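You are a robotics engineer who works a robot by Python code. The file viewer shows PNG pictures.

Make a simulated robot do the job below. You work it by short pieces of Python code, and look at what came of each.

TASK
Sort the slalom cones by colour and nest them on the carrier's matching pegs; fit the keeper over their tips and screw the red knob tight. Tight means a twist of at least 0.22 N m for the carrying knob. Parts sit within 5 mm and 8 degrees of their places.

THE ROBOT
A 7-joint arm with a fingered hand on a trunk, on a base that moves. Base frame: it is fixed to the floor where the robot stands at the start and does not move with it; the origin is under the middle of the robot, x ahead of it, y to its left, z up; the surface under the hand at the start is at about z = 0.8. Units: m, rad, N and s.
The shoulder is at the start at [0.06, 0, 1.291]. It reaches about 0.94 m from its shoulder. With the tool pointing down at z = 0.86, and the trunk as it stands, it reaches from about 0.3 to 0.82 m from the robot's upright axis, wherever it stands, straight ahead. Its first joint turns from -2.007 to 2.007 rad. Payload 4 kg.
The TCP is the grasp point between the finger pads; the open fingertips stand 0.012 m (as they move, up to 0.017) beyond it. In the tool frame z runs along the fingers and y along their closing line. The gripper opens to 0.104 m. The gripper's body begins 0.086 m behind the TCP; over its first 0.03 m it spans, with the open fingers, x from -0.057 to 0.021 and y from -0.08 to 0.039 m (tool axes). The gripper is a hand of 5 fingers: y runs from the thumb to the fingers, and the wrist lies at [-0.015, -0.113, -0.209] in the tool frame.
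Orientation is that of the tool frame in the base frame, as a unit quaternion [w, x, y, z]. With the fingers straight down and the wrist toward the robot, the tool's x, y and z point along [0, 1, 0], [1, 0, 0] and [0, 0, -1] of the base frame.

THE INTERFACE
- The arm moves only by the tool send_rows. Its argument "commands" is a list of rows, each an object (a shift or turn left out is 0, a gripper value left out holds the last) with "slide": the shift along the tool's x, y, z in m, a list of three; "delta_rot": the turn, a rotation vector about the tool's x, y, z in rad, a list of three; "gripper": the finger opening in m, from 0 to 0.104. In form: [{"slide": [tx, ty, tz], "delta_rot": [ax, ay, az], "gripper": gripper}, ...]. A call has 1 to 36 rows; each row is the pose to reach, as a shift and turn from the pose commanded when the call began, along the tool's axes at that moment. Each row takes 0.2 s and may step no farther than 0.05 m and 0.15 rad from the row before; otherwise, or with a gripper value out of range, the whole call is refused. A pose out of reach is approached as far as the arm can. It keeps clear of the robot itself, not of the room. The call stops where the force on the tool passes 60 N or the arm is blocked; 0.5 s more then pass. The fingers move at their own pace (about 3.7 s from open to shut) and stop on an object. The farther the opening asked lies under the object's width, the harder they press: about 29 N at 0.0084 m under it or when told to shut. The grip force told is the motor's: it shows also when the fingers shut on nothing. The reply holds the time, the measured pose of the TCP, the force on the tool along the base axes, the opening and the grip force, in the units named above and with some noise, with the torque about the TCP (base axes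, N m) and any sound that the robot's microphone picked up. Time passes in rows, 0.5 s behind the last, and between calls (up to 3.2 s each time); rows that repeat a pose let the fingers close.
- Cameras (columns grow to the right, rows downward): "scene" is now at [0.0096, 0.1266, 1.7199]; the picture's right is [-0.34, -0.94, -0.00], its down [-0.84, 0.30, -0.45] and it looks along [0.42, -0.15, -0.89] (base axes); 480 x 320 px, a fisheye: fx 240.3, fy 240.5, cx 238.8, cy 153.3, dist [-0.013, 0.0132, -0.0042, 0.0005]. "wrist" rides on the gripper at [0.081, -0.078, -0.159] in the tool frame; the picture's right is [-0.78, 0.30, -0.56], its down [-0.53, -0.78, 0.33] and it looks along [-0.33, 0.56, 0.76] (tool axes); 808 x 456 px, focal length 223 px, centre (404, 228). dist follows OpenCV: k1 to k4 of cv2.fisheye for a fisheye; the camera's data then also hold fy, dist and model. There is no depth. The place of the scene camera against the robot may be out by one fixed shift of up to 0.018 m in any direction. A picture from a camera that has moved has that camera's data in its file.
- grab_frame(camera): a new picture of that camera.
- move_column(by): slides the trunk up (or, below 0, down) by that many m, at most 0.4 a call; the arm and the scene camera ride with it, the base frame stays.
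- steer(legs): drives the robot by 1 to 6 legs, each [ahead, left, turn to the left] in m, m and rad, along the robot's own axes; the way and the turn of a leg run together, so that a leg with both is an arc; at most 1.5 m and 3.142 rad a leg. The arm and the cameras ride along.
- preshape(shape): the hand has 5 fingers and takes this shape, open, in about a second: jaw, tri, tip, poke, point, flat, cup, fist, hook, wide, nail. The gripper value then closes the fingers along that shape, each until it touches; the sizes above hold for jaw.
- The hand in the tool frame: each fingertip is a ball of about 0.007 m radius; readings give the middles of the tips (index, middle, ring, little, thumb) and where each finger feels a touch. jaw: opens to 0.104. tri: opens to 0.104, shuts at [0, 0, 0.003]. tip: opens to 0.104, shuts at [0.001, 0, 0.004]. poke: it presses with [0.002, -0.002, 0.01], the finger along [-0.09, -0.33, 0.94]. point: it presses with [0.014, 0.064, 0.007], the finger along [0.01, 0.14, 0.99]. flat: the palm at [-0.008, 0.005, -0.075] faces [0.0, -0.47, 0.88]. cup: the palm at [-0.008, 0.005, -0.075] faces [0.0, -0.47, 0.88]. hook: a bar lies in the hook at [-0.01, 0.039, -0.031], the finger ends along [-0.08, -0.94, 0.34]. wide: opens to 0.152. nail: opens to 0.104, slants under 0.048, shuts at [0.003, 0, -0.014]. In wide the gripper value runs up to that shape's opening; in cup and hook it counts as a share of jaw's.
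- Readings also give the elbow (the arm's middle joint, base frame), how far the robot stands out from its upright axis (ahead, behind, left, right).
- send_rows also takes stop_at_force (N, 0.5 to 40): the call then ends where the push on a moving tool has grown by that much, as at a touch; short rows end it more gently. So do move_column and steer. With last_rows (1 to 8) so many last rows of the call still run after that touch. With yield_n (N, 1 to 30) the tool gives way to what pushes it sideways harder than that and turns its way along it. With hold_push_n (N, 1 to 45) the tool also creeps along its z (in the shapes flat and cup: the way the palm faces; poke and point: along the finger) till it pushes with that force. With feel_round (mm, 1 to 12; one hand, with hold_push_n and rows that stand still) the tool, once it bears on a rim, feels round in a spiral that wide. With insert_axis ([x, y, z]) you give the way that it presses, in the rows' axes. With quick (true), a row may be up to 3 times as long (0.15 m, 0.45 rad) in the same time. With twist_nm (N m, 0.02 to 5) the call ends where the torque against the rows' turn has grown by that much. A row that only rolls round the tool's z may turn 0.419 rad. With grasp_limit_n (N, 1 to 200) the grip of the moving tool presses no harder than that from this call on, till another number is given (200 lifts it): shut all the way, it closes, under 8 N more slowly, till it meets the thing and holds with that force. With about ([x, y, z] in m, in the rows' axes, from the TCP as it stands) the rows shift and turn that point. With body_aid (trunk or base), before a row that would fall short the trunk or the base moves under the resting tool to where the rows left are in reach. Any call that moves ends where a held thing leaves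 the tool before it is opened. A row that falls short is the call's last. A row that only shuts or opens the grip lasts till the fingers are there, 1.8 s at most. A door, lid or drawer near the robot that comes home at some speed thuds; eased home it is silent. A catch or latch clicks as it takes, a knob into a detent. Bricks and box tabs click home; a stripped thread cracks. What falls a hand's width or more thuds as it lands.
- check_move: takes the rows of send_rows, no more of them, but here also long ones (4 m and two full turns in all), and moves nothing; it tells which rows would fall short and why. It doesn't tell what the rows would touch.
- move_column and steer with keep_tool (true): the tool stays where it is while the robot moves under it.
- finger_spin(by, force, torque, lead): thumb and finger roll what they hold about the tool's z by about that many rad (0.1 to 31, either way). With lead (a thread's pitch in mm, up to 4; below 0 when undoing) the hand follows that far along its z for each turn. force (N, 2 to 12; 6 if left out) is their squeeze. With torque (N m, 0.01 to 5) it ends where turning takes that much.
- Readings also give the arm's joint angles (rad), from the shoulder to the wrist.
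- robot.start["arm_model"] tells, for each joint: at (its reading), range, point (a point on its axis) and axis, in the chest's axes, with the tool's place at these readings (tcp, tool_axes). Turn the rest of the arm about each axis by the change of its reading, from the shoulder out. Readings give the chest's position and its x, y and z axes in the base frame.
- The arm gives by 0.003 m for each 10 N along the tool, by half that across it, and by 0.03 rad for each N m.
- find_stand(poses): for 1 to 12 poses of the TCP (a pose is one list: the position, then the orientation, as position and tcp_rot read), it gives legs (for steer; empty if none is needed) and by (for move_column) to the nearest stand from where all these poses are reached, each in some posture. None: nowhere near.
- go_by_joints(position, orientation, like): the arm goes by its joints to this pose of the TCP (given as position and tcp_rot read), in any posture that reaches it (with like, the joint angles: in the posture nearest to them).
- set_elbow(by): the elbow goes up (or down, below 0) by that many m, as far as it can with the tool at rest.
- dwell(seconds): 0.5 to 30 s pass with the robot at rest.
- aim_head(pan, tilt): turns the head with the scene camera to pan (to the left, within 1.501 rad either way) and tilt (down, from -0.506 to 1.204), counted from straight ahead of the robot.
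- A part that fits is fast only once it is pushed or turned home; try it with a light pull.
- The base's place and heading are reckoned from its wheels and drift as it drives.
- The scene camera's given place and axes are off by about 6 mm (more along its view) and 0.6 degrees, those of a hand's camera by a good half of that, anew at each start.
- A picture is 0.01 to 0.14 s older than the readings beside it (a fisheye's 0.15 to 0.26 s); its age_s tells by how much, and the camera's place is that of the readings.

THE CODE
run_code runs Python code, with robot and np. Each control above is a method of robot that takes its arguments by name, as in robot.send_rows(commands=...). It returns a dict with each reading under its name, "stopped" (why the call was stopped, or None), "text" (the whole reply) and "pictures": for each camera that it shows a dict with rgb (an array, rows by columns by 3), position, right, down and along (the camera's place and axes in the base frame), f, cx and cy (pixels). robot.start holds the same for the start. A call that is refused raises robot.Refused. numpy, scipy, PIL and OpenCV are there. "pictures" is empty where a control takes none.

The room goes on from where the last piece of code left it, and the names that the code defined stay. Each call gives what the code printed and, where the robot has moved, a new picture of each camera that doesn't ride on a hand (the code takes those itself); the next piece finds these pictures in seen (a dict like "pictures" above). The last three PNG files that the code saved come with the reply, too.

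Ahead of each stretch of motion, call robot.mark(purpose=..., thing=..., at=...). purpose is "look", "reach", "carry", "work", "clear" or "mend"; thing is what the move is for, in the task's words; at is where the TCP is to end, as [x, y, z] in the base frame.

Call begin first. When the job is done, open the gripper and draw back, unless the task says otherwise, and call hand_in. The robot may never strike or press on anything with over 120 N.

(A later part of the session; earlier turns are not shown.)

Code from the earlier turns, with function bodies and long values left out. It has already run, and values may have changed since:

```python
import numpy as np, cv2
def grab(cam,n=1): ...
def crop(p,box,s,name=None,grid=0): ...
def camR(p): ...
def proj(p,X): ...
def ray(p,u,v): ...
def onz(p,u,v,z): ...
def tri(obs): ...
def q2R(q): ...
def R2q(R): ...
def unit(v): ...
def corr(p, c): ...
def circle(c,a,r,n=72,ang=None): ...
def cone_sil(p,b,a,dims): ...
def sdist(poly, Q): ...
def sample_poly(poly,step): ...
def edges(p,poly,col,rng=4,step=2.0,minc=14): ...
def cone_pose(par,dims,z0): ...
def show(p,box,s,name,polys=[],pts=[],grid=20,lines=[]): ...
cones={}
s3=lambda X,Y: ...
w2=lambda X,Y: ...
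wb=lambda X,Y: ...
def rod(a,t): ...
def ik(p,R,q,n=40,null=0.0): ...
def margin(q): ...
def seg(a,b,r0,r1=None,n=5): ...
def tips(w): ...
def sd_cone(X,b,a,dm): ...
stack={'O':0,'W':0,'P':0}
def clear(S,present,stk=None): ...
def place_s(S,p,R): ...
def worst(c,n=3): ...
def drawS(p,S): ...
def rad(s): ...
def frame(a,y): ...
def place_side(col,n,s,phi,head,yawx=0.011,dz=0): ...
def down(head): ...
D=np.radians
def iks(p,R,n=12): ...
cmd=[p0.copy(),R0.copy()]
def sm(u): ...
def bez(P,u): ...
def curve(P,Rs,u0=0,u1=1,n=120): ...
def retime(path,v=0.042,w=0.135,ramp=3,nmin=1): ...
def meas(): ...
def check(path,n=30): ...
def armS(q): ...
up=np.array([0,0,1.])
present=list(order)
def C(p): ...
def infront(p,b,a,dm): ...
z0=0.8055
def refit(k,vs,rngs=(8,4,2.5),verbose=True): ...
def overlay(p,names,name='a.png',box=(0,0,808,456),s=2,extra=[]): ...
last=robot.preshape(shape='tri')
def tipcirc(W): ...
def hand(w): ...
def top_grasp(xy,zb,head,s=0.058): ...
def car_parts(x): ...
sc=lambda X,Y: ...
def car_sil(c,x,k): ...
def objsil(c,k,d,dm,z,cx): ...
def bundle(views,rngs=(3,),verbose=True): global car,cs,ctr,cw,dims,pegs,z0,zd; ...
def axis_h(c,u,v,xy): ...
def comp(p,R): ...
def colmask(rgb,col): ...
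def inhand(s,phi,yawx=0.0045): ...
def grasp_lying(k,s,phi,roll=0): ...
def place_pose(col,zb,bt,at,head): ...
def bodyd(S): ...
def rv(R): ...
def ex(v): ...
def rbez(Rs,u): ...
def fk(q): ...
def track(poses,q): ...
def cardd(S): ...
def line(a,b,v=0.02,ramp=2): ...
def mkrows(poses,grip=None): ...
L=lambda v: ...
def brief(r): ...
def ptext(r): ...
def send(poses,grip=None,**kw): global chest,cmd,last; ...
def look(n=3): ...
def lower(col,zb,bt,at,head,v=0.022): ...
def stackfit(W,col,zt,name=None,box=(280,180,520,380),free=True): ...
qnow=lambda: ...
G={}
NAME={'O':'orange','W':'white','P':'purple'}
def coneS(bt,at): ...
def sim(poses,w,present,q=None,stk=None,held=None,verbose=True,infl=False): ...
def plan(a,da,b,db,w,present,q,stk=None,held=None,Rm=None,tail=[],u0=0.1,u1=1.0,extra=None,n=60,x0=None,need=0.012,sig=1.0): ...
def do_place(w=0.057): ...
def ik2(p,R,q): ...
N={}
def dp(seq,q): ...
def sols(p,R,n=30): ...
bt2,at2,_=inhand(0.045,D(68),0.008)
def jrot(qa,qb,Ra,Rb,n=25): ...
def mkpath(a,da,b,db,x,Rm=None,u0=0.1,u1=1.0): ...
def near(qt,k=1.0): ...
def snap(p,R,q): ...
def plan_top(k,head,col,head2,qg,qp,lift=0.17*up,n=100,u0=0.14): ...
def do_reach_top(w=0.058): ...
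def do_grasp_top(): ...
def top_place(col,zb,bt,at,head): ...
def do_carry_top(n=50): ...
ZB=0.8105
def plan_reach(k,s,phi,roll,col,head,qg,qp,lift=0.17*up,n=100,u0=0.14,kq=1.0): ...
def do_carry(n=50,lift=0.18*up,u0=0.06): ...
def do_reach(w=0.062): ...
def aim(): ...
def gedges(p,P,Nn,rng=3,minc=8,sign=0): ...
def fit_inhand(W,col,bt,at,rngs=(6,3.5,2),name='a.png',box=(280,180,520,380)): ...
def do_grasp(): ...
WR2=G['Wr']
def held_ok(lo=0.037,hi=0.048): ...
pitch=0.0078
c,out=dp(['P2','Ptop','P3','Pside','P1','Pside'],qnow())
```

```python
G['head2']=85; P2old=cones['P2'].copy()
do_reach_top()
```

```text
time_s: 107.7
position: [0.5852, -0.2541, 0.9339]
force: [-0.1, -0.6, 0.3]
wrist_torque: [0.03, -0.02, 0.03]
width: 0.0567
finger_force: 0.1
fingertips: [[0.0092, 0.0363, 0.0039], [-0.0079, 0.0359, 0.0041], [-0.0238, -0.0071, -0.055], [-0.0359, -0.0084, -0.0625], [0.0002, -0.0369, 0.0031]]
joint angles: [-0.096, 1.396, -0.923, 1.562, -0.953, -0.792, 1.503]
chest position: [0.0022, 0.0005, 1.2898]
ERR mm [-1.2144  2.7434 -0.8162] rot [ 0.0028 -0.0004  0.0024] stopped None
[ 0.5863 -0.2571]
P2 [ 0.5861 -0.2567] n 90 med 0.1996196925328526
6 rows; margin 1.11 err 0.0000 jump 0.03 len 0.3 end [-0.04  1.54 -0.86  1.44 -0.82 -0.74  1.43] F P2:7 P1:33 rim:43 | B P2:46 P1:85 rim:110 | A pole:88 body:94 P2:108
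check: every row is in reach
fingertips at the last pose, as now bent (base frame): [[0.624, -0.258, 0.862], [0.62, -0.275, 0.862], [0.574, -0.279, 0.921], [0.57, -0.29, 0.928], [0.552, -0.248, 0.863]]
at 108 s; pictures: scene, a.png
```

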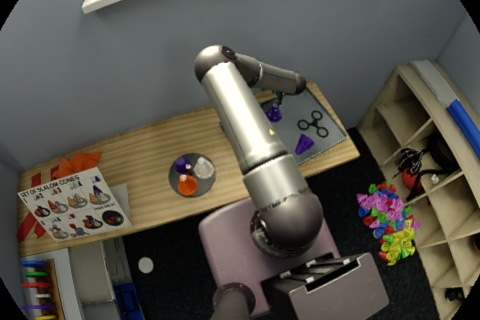

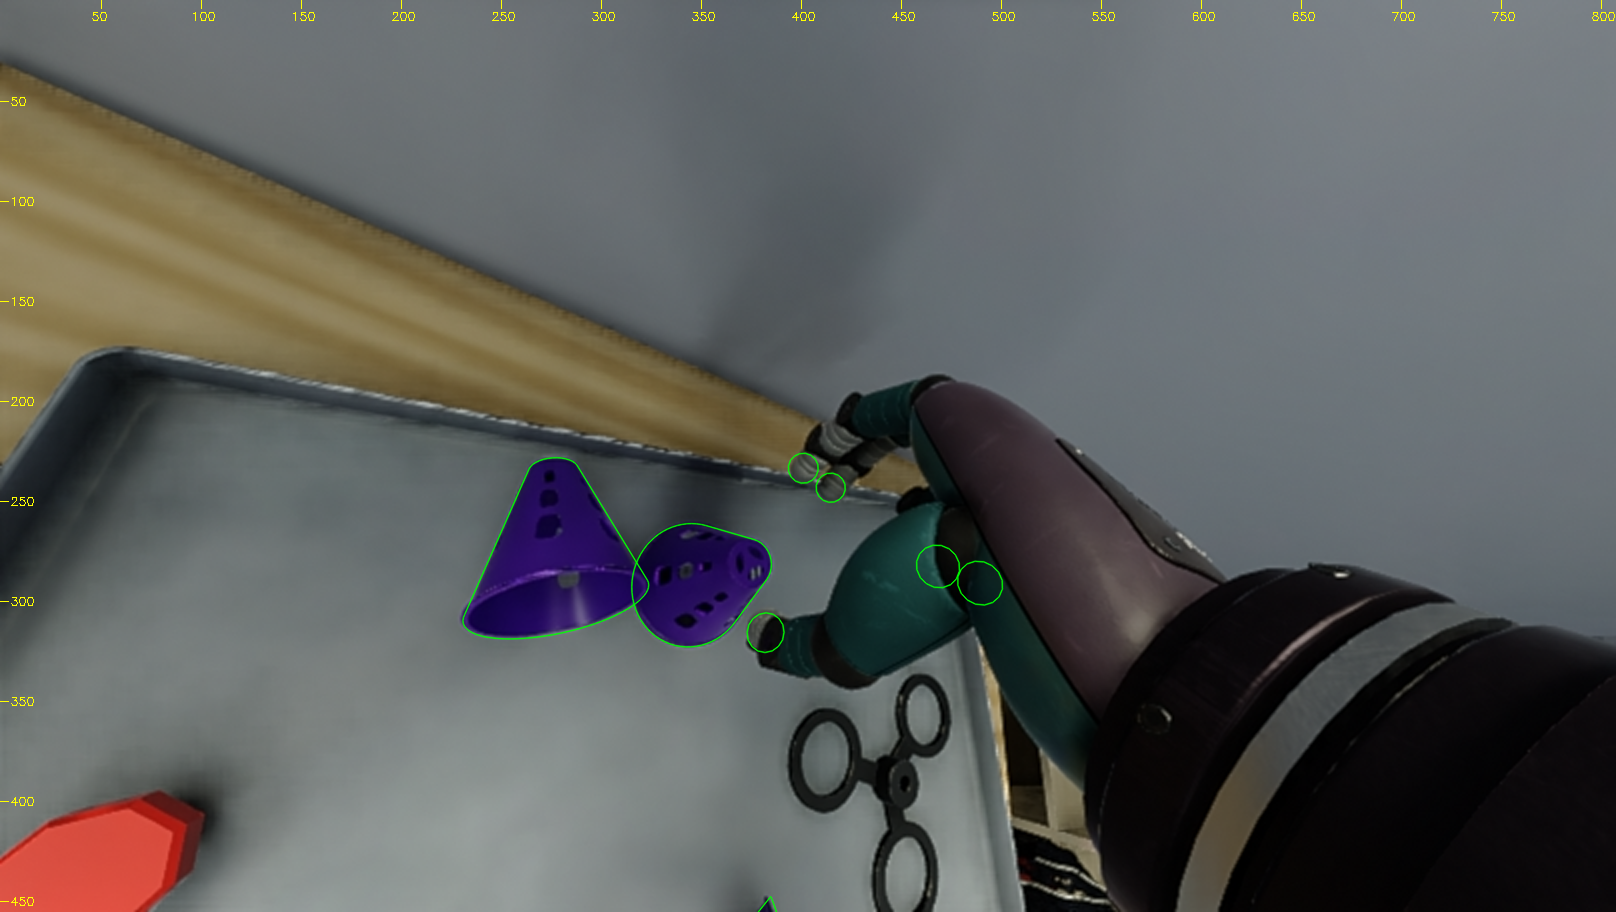

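```python
WP2=G['Wpre']
def do_grasp_top():
    pa=G['pa']; send(pa+[pa[-1]]*2,[G['w']]*len(pa)+[0.029]*2,grasp_limit_n=4)
    W=look(); G['Wg']=W; G['bt'],G['at']=fit_inhand(W,G['col'],np.array([-0.0005,0,0.062]),-up)
def do_carry_top(n=50,lift=0.2*up):
    k,col=G['k'],G['col']
    if k in present: present.remove(k)
    pp,Rp=top_place(col,ZB+pitch*stack[col]+0.002,G['bt'],G['at'],D(G['head2'])); pre=(pp+(0.113-pitch*stack[col])*up,Rp)
    p2,Q2=plan(tuple(cmd),lift,pre,0.07*up,0.035,present,qnow(),held=coneS(G['bt'],G['at']),tail=line(pre,(pp,Rp)),u0=0.06,n=n,sig=0.4,Rm=jrot(qnow(),G['qp'],cmd[1],Rp),extra=near(G['qp']))
    r=check(p2+[(pp,Rp)],36)
    if 'every row' in r['text'] and min(v for n_,d in sim.info['m'].items() for k_,v in d.items() if k_ not in('pole','body','floor'))>0.004:
        robot.mark(purpose='carry',thing=NAME[col]+' cone',at=L(pp))
        send(p2); W=look(); G['Wc']=W; G['bt'],G['at']=fit_inhand(W,col,G['bt'],G['at'],box=(0,0,808,456))
        pp,Rp=top_place(col,ZB+pitch*stack[col]+0.002,G['bt'],G['at'],D(G['head2'])); pc,Rc=comp(pp,Rp); h=cmd[0][2]-pc[2]
        G['pl']=retime(curve([cmd[0],pc+0.7*h*up,pc+0.4*h*up,pc],[cmd[1],Rc],0,0.5,n=30),v=0.022,ramp=2); st=dict(stack); st[col]=None
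        sim(G['pl'],0.05,present,stk=st,held=coneS(G['bt'],G['at']))
do_grasp_top(); WP2g=G['Wg']
if held_ok(0.031,0.04): do_carry_top(lift=np.array([0.015,-0.06,0.2]))
```

```text
time_s: 110.7
position: [0.587, -0.2591, 0.8652]
force: [-0.4, -0.1, 0.1]
mean force: [-0.09, -0.06, 0.1]
wrist_torque: [-0.03, -0.01, 0.0]
width: 0.0359
finger_force: 4.0
fingertips: [[0.0088, 0.0242, 0.0035], [-0.0085, 0.0251, 0.0032], [-0.025, -0.0061, -0.0621], [-0.0367, -0.0062, -0.068], [0.0005, -0.0252, 0.0028]]
touch: [[0.008, 0.0199, 0.0057], [-0.0062, 0.0192, 0.0052], -, -, [0.0012, -0.0197, 0.0042]]
joint angles: [-0.052, 1.548, -0.867, 1.447, -0.815, -0.752, 1.438]
chest position: [0.0022, 0.0005, 1.2902]
ERR mm [-0.3889  0.0594 -0.3324] rot [0.006  0.0021 0.0004] stopped None
in hand base [0.0012 0.0011 0.0607] axis [ 0.017  -0.016  -0.9997] n 96 med 0.24 world base [ 0.5882 -0.258   0.8045] axis [-0.0085  0.0174  0.9998] touch sd [-0.      0.0003 -0.    ]
cost 3.67 [ 0.0081 -0.0009 -0.0265  0.0071  0.0554  0.0654]
18 rows; margin 0.78 err 0.0000 jump 0.12 len 1.9 end [-0.8   1.09 -0.76  1.78 -1.45 -1.17  0.74] F P1:38 rim:59 floor:63 | B P1:96 wall:110 rim:121 | A pole:44 body:95 P1:139 | H post:11 floor:12 P1:13
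check: every row is in reach
fingertips at the last pose, as now bent (base frame): [[0.467, 0.233, 0.869], [0.484, 0.232, 0.87], [0.499, 0.2, 0.935], [0.511, 0.199, 0.941], [0.471, 0.183, 0.871]]
time_s: 115.9
position: [0.4748, 0.2088, 0.9856]
force: [0.0, -0.5, 0.8]
wrist_torque: [0.0, -0.02, 0.01]
width: 0.032
finger_force: 3.4
fingertips: [[0.0088, 0.0242, 0.0035], [-0.0079, 0.025, 0.005], [-0.025, -0.0061, -0.0621], [-0.0367, -0.0062, -0.068], [-0.0006, -0.0249, 0.0032]]
touch: [[0.0086, 0.0205, 0.0066], [-0.0059, 0.0196, 0.006], -, -, [0.0, -0.0203, 0.0054]]
joint angles: [-0.827, 1.122, -0.803, 1.773, -1.424, -1.206, 0.759]
chest position: [0.0013, 0.0024, 1.2916]
ERR mm [ 1.2382  2.5133 -0.5665] rot [-0.0006  0.0044 -0.0028] stopped None
in hand base [0.0038 0.001  0.0604] axis [-0.0057 -0.0116 -0.9999] n 106 med 0.32 world base [0.4697 0.2092 0.9253] axis [0.0273 0.0029 0.9996] touch sd [-0.0002  0.0007  0.0005]
7 rows; margin 0.81 err 0.0000 jump 0.05 len 0.4 end [-0.73  1.37 -0.65  1.66 -1.23 -1.12  0.56] F post:27 pegW:32 disc:53 | B post:46 pegO:80 pegW:81 | A pole:43 post:85 pegW:92 | H disc:4 post:9 floor:10
at 116 s; pictures: scene, a.png, b.png
```

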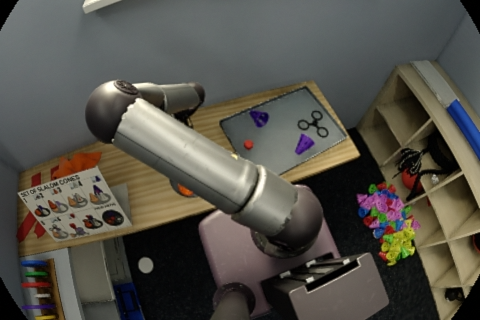

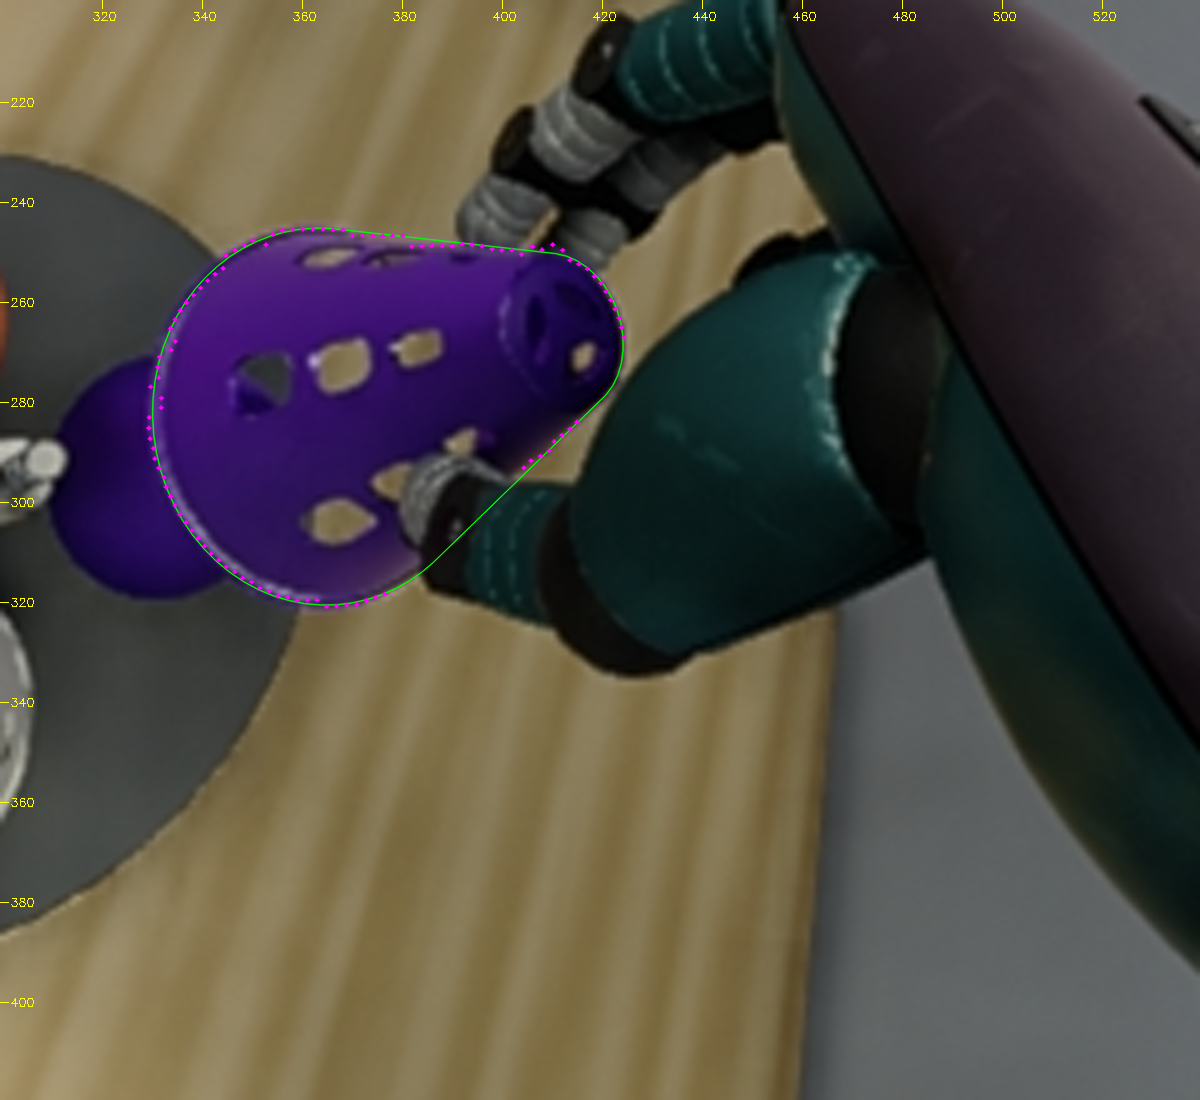

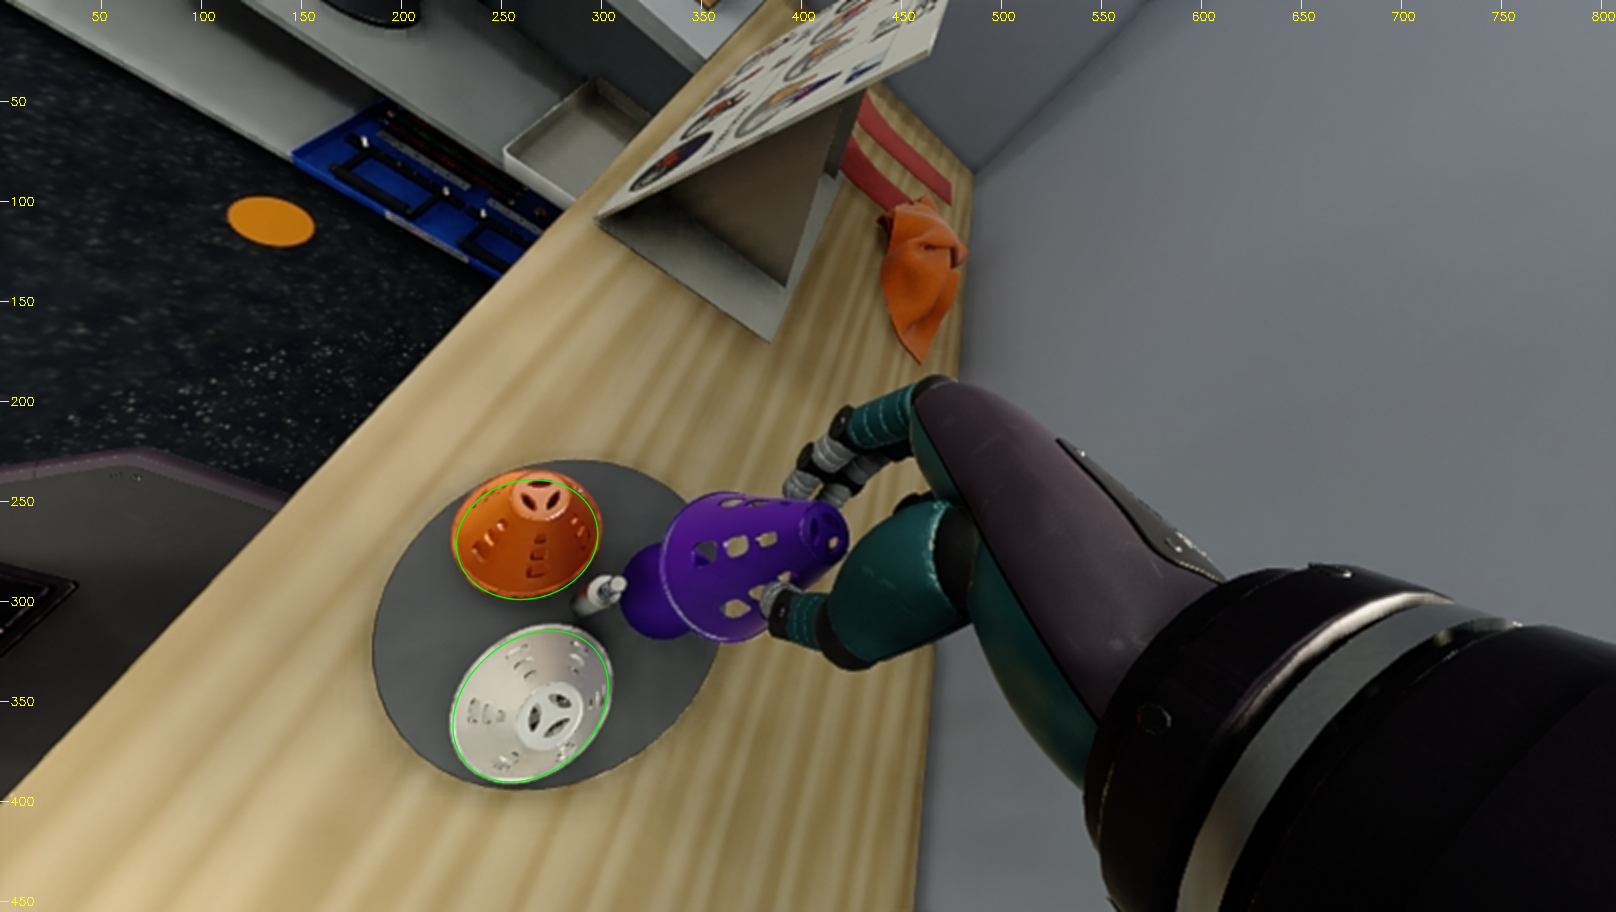

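```python
WC4=G['Wc']; do_place(0.05); WR4=G['Wr']
for op in (['P3','Pside','P1','Pside'],['P1','Pside','P3','Pside']):
    c,o=dp(op,qnow()); print(c)
    for k,h,q in o: print(k,h,np.round(q,2))
c,out=dp(['P3','Pside','P1','Pside'],qnow())
plan_reach('P3',0.045,68,0,'P',147,out[0][2],out[1][2])
print(np.round(G['Q1'][::3],2)); print(np.round(G['Q2'][::3],2))
```

```text
time_s: 117.9
position: [0.4743, 0.2048, 0.8746]
force: [0.6, 0.9, 0.0]
wrist_torque: [0.01, 0.0, 0.05]
width: 0.0339
finger_force: 2.6
fingertips: [[0.0088, 0.0242, 0.0035], [-0.009, 0.0244, 0.0054], [-0.0252, -0.0057, -0.0611], [-0.036, -0.0076, -0.0672], [-0.0001, -0.0254, 0.0034]]
touch: [[0.0086, 0.0193, 0.006], [-0.007, 0.0188, 0.0058], -, -, [0.0015, -0.0193, 0.0052]]
joint angles: [-0.757, 1.377, -0.679, 1.662, -1.206, -1.147, 0.581]
chest position: [0.0014, 0.0024, 1.2913]
ERR mm [0.7897 1.2928 1.1131] rot [-0.0009  0.0015 -0.0055] stopped None
time_s: 119.4
position: [0.4743, 0.205, 0.8746]
force: [-0.4, -0.4, -0.7]
mean force: [-0.26, -0.06, 0.01]
wrist_torque: [-0.01, 0.0, -0.01]
width: 0.0493
finger_force: 0.2
fingertips: [[0.0094, 0.0318, 0.0045], [-0.0083, 0.0318, 0.0039], [-0.0247, -0.0054, -0.0561], [-0.0361, -0.0084, -0.0626], [-0.0004, -0.0327, 0.0029]]
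joint angles: [-0.759, 1.375, -0.679, 1.662, -1.206, -1.147, 0.581]
chest position: [0.0014, 0.0024, 1.2913]
ERR mm [0.7897 1.4928 1.1131] rot [-0.0029  0.0016 -0.0055] stopped None
stack P [ 0.8103  0.8103 -0.     -0.0001] n 98 med 0.41
9.659506305192627
P3 None [-0.04  1.95 -0.9   1.87 -0.17 -1.55  0.03]
Pside 143 [-0.17  1.76 -0.34  0.96 -1.51 -1.67  1.64]
P1 None [-0.17  1.67 -0.31  0.87 -0.83  1.04  1.72]
Pside 143 [ 0.01  1.73 -0.04  0.96 -1.84 -1.49  1.66]
10.648257668908041
P1 None [-0.28  1.72 -0.56  0.87 -0.5   0.96  1.6 ]
Pside 143 [-0.17  1.76 -0.34  0.96 -1.51 -1.67  1.64]
P3 None [-0.04  1.95 -0.9   1.87 -0.17 -1.55  0.03]
Pside 143 [-0.17  1.76 -0.34  0.96 -1.51 -1.67  1.64]
cost 5.41 [ 0.0781  0.0049 -0.0393 -0.2239  0.0207 -0.2727]
17 rows; margin 0.43 err 0.0000 jump 0.10 len 2.2 end [ 0.13  1.59 -0.75  2.07 -0.41 -1.54 -0.32] F pegP:10 post:31 pegW:35 | B body:11 post:54 pegP:59 | A body:14 pole:47 post:95
5 rows; margin 0.48 err 0.0000 jump 0.06 len 0.3 end [ 0.22  1.7  -0.68  1.87 -0.37 -1.46 -0.36] F floor:8 rim:12 knob:135 | B body:12 rim:62 floor:63 | A body:16 rim:95 pole:97
cost 4.43 [ 0.0875 -0.0558 -0.0241 -0.1598  0.3652 -0.0176]
20 rows; margin 0.36 err 0.0000 jump 0.17 len 3.2 end [-0.12  1.46 -0.22  1.2  -1.74 -1.65  1.66] F floor:20 rim:24 post:47 | B body:23 rim:72 floor:75 | A body:35 pole:85 rim:106 | H post:12 floor:12 pegP:38
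7 rows; margin 0.37 err 0.0000 jump 0.06 len 0.5 end [-0.06  1.76 -0.15  0.88 -1.77 -1.59  1.69] F post:15 pegW:22 disc:30 | B floor:47 rim:49 disc:54 | A rim:47 floor:63 body:72
check: every row is in reach
fingertips at the last pose, as now bent (base frame): [[0.485, 0.235, 0.883], [0.491, 0.234, 0.867], [0.522, 0.167, 0.869], [0.53, 0.161, 0.861], [0.454, 0.18, 0.866]]
[[-0.76  1.36 -0.69  1.68 -1.23 -1.16  0.58]
 [-0.73  1.17 -0.8   1.84 -1.34 -1.22  0.6 ]
 [-0.6   1.11 -0.89  2.07 -1.19 -1.19  0.47]
 [-0.39  1.19 -0.91  2.2  -0.94 -1.25  0.2 ]
 [-0.12  1.36 -0.87  2.21 -0.68 -1.42 -0.07]
 [ 0.11  1.57 -0.78  2.09 -0.44 -1.54 -0.29]
 [ 0.16  1.63 -0.72  2.   -0.39 -1.51 -0.34]
 [ 0.22  1.7  -0.68  1.87 -0.37 -1.46 -0.36]]
[[ 0.21  1.67 -0.69  1.9  -0.39 -1.46 -0.36]
 [ 0.16  1.41 -0.8   2.05 -0.72 -1.48 -0.14]
 [ 0.11  1.2  -0.8   2.02 -1.11 -1.46  0.25]
 [ 0.08  1.13 -0.7   1.92 -1.35 -1.49  0.65]
 [ 0.04  1.15 -0.54  1.77 -1.49 -1.55  1.01]
 [-0.04  1.25 -0.36  1.56 -1.6  -1.6   1.35]
 [-0.12  1.42 -0.23  1.26 -1.71 -1.64  1.63]
 [-0.1   1.52 -0.19  1.14 -1.75 -1.63  1.66]
 [-0.07  1.69 -0.16  0.97 -1.77 -1.6   1.67]]
at 119 s; pictures: scene, a.png
```

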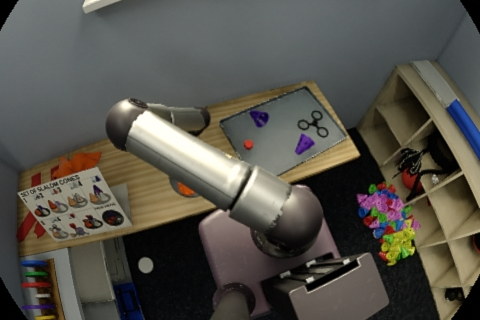

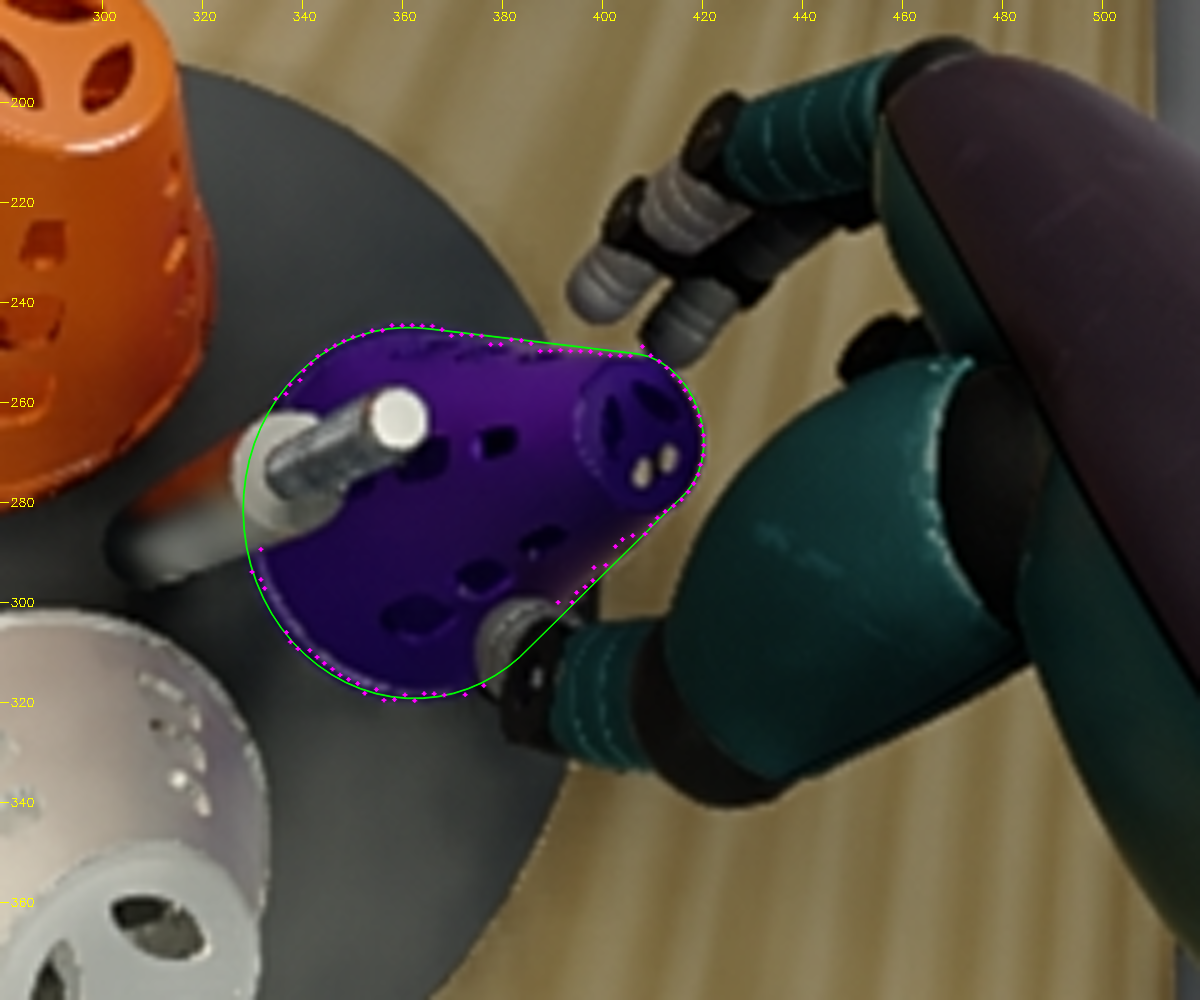

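```python
plan_reach('P3',0.045,70,3,'P',149,out[0][2],out[1][2])
if G['ok']: do_reach(0.062)
```

```text
cost 4.37 [ 0.0326  0.0482 -0.0443 -0.1141  0.0956 -0.4497]
17 rows; margin 0.40 err 0.0000 jump 0.10 len 2.2 end [ 0.05  1.61 -0.8   2.07 -0.41 -1.47 -0.21] F pegP:10 post:30 pegW:35 | B body:20 post:54 pegP:59 | A body:23 pole:47 post:95
5 rows; margin 0.54 err 0.0000 jump 0.06 len 0.3 end [ 0.14  1.72 -0.73  1.88 -0.36 -1.4  -0.26] F floor:7 rim:13 knob:134 | B body:21 floor:64 rim:67 | A body:25 pole:94 rim:99
cost 4.38 [ 0.0957 -0.0701  0.0408 -0.0239  0.0524  0.0527]
21 rows; margin 0.32 err 0.0000 jump 0.17 len 3.2 end [-0.12  1.5  -0.21  1.14 -1.76 -1.69  1.7 ] F floor:19 rim:25 post:48 | B body:30 floor:75 rim:76 | A body:42 pole:85 wall:109 | H post:12 floor:12 pegP:38
7 rows; margin 0.33 err 0.0000 jump 0.07 len 0.5 end [-0.06  1.8  -0.15  0.8  -1.8  -1.64  1.74] F post:17 pegW:23 disc:28 | B rim:42 floor:44 disc:52 | A rim:39 floor:58 body:66
check: every row is in reach
fingertips at the last pose, as now bent (base frame): [[0.484, 0.236, 0.883], [0.49, 0.234, 0.867], [0.524, 0.17, 0.867], [0.531, 0.164, 0.859], [0.455, 0.179, 0.866]]
time_s: 124.1
position: [0.369, -0.2731, 0.8912]
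force: [-0.3, -0.6, 0.9]
wrist_torque: [0.02, 0.0, 0.02]
width: 0.0604
finger_force: 0.1
fingertips: [[0.0093, 0.0377, 0.0037], [-0.0075, 0.038, 0.0038], [-0.0248, -0.0069, -0.0556], [-0.0361, -0.0084, -0.0626], [0.0, -0.0386, 0.0028]]
joint angles: [-0.012, 1.648, -0.843, 2.089, -0.38, -1.499, -0.141]
chest position: [0.0019, -0.0004, 1.2917]
ERR mm [0.4047 1.4565 1.7494] rot [0.0026 0.0026 0.0015] stopped None
5 rows; margin 0.52 err 0.0000 jump 0.06 len 0.3 end [ 0.09  1.77 -0.76  1.88 -0.31 -1.42 -0.2 ] F P3:4 floor:5 rim:12 | B body:21 P3:45 floor:62 | A body:25 pole:93 rim:97
check: every row is in reach
fingertips at the last pose, as now bent (base frame): [[0.406, -0.271, 0.815], [0.414, -0.282, 0.825], [0.367, -0.282, 0.886], [0.37, -0.286, 0.898], [0.344, -0.315, 0.827]]
at 124 s; pictures: scene, a.png, b.png
```

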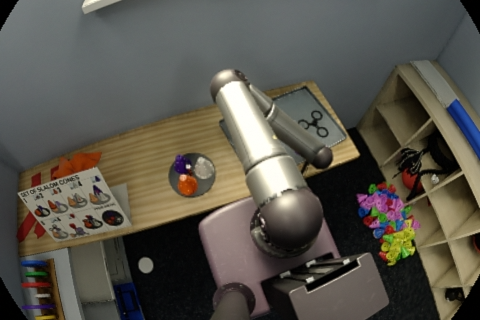

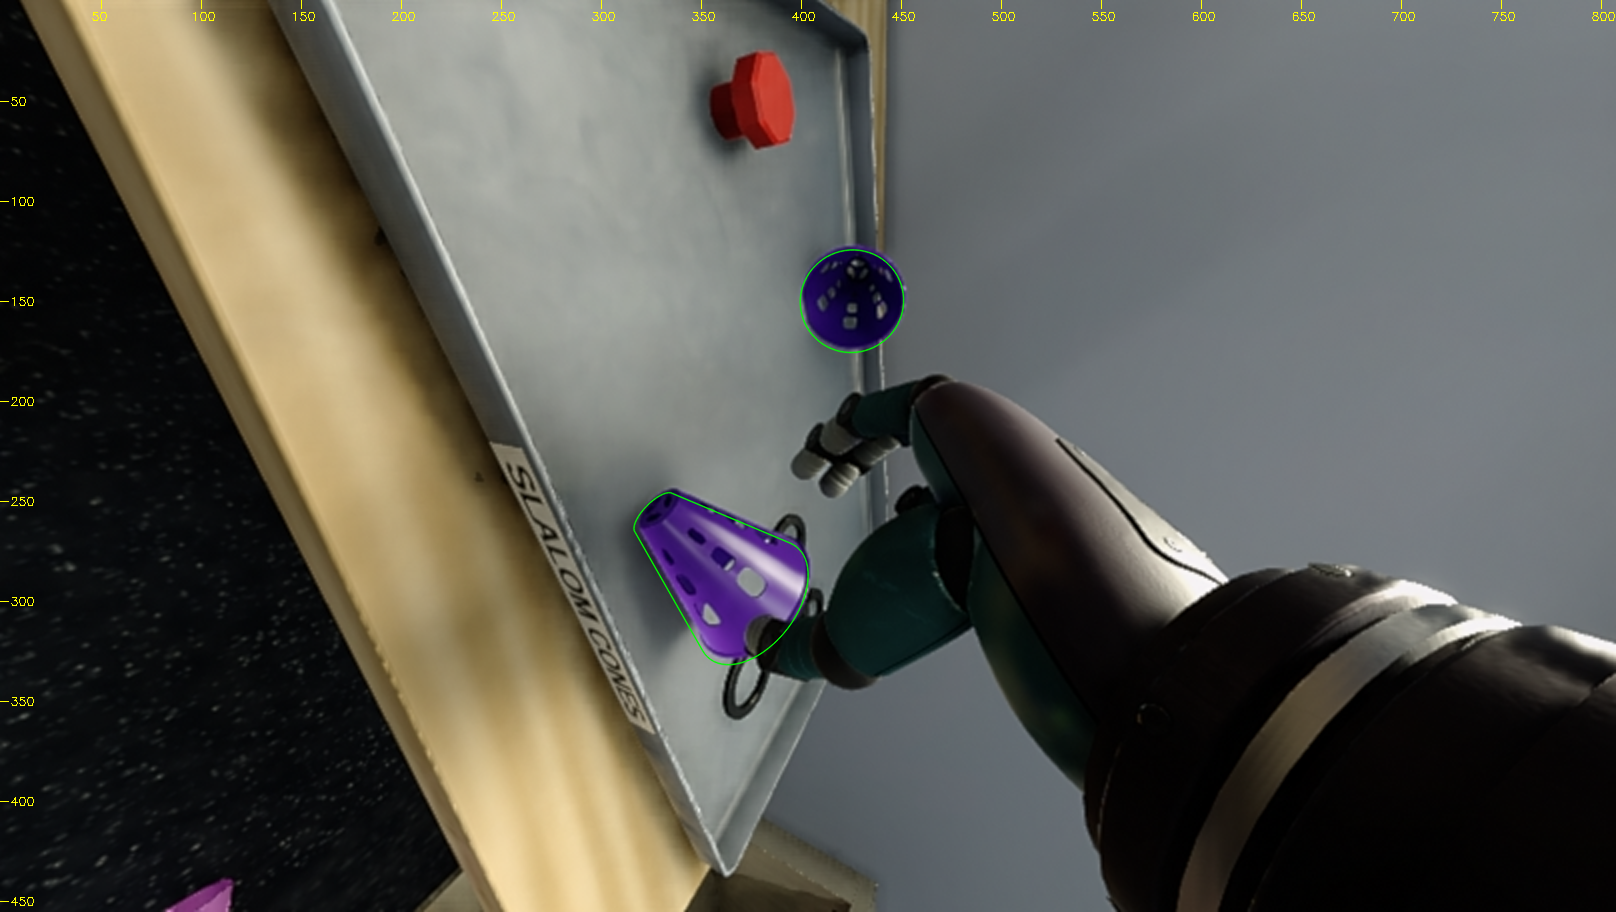

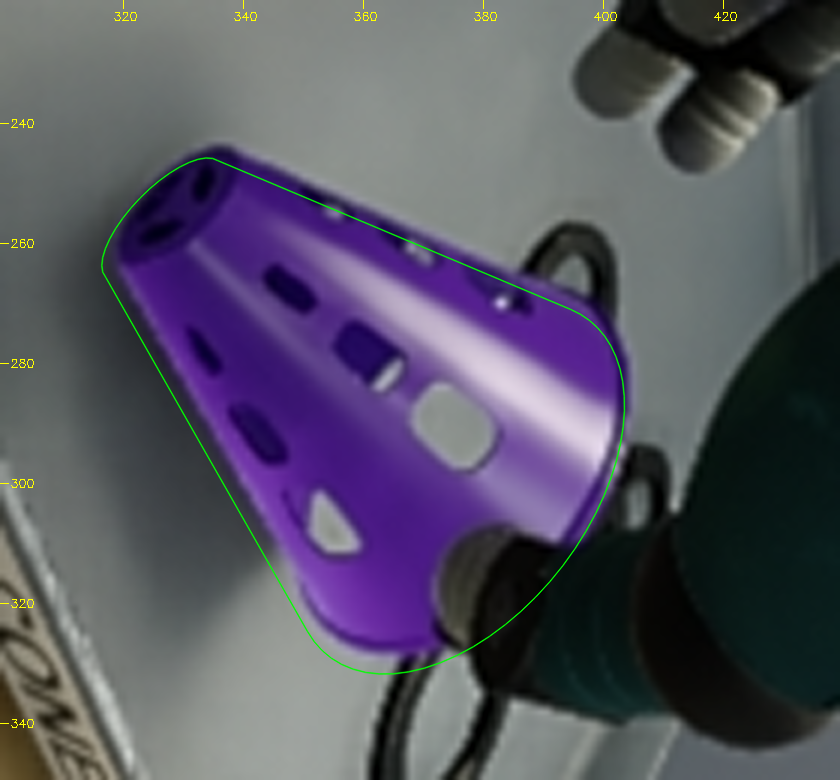

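```python
WP3=G['Wpre']; old=cones['P3'].copy(); refit('P3',[WP3],(5,2.5)); print(old)
cones['P3']=0.8*cones['P3']+0.2*old
aim(); do_grasp()
if held_ok(): do_carry()
```

```text
P3 [ 0.4026 -0.3343  2.0651] n 112 med 0.23117803708819223
[ 0.3999 -0.3354  2.0612]
5 rows; margin 0.52 err 0.0000 jump 0.06 len 0.3 end [ 0.08  1.77 -0.76  1.88 -0.31 -1.42 -0.2 ] F P3:4 floor:5 rim:14 | B body:21 P3:45 floor:62 | A body:25 pole:93 rim:97
check: every row is in reach
fingertips at the last pose, as now bent (base frame): [[0.408, -0.27, 0.815], [0.416, -0.281, 0.825], [0.37, -0.281, 0.886], [0.372, -0.286, 0.898], [0.347, -0.315, 0.827]]
time_s: 126.7
position: [0.3791, -0.2927, 0.8264]
force: [0.3, 0.3, -0.1]
mean force: [-0.15, -0.04, -0.05]
wrist_torque: [-0.01, -0.01, 0.01]
width: 0.0437
finger_force: 3.8
fingertips: [[0.0076, 0.0265, 0.0023], [-0.008, 0.0294, 0.0039], [-0.025, -0.0065, -0.0612], [-0.0357, -0.0071, -0.0675], [0.0003, -0.0288, 0.0031]]
touch: [[0.0054, 0.0216, 0.0027], [-0.0096, 0.0237, 0.0038], -, -, [-0.002, -0.0233, 0.003]]
joint angles: [0.066, 1.772, -0.773, 1.89, -0.305, -1.431, -0.18]
chest position: [0.0019, -0.0006, 1.2917]
ERR mm [-0.1823  1.7847  0.1271] rot [ 0.0052  0.0001 -0.0014] stopped None
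in hand base [-0.0455 -0.004   0.0197] axis [ 0.9298  0.0903 -0.3568] n 74 med 0.33 world base [ 0.4014 -0.3353  0.8391] axis [-0.4362  0.85   -0.2952] touch sd [ 0.0005 -0.0008 -0.0004]
planned [-0.0452 -0.0052  0.0203] [ 0.9324  0.1154 -0.3424]
cost 4.30 [ 0.0409 -0.0432  0.069  -0.0567  0.2479 -0.053 ]
20 rows; margin 0.31 err 0.0000 jump 0.18 len 3.3 end [-0.17  1.49 -0.28  1.16 -1.71 -1.69  1.72] F floor:18 rim:25 post:47 | B body:31 floor:74 rim:76 | A body:42 pole:85 rim:108 | H floor:11 post:12 pegP:37
check: every row is in reach
fingertips at the last pose, as now bent (base frame): [[0.481, 0.232, 0.879], [0.487, 0.232, 0.864], [0.526, 0.168, 0.868], [0.534, 0.162, 0.86], [0.456, 0.183, 0.867]]
time_s: 131.8
position: [0.4745, 0.2078, 0.976]
force: [0.6, -0.2, 0.1]
wrist_torque: [0.0, 0.0, 0.03]
width: 0.0433
finger_force: 3.4
fingertips: [[0.0076, 0.0265, 0.0023], [-0.0093, 0.0291, 0.0037], [-0.0255, -0.0061, -0.0622], [-0.0366, -0.0072, -0.0689], [0.0003, -0.0288, 0.0031]]
touch: [[0.0058, 0.0209, 0.0021], [-0.0104, 0.0245, 0.004], -, -, [-0.0021, -0.0231, 0.0031]]
joint angles: [-0.244, 1.506, -0.4, 1.164, -1.593, -1.77, 1.709]
chest position: [0.002, 0.0012, 1.2912]
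ERR mm [1.7148 2.7291 0.7959] rot [-0.0004 -0.0001 -0.0038] stopped None
in hand base [-0.0463 -0.0053  0.0203] axis [ 0.9278  0.1284 -0.3504] n 75 med 0.22 world base [0.4721 0.2084 0.9252] axis [0.0153 0.0359 0.9992] touch sd [-0.0005  0.0002 -0.0001]
7 rows; margin 0.25 err 0.0000 jump 0.07 len 0.5 end [-0.12  1.81 -0.27  0.82 -1.67 -1.69  1.72] F post:15 pegW:19 disc:27 | B rim:42 floor:44 disc:50 | A rim:40 floor:58 body:66 | H post:10 disc:11 floor:16
at 132 s; pictures: scene, a.png, b.png
```

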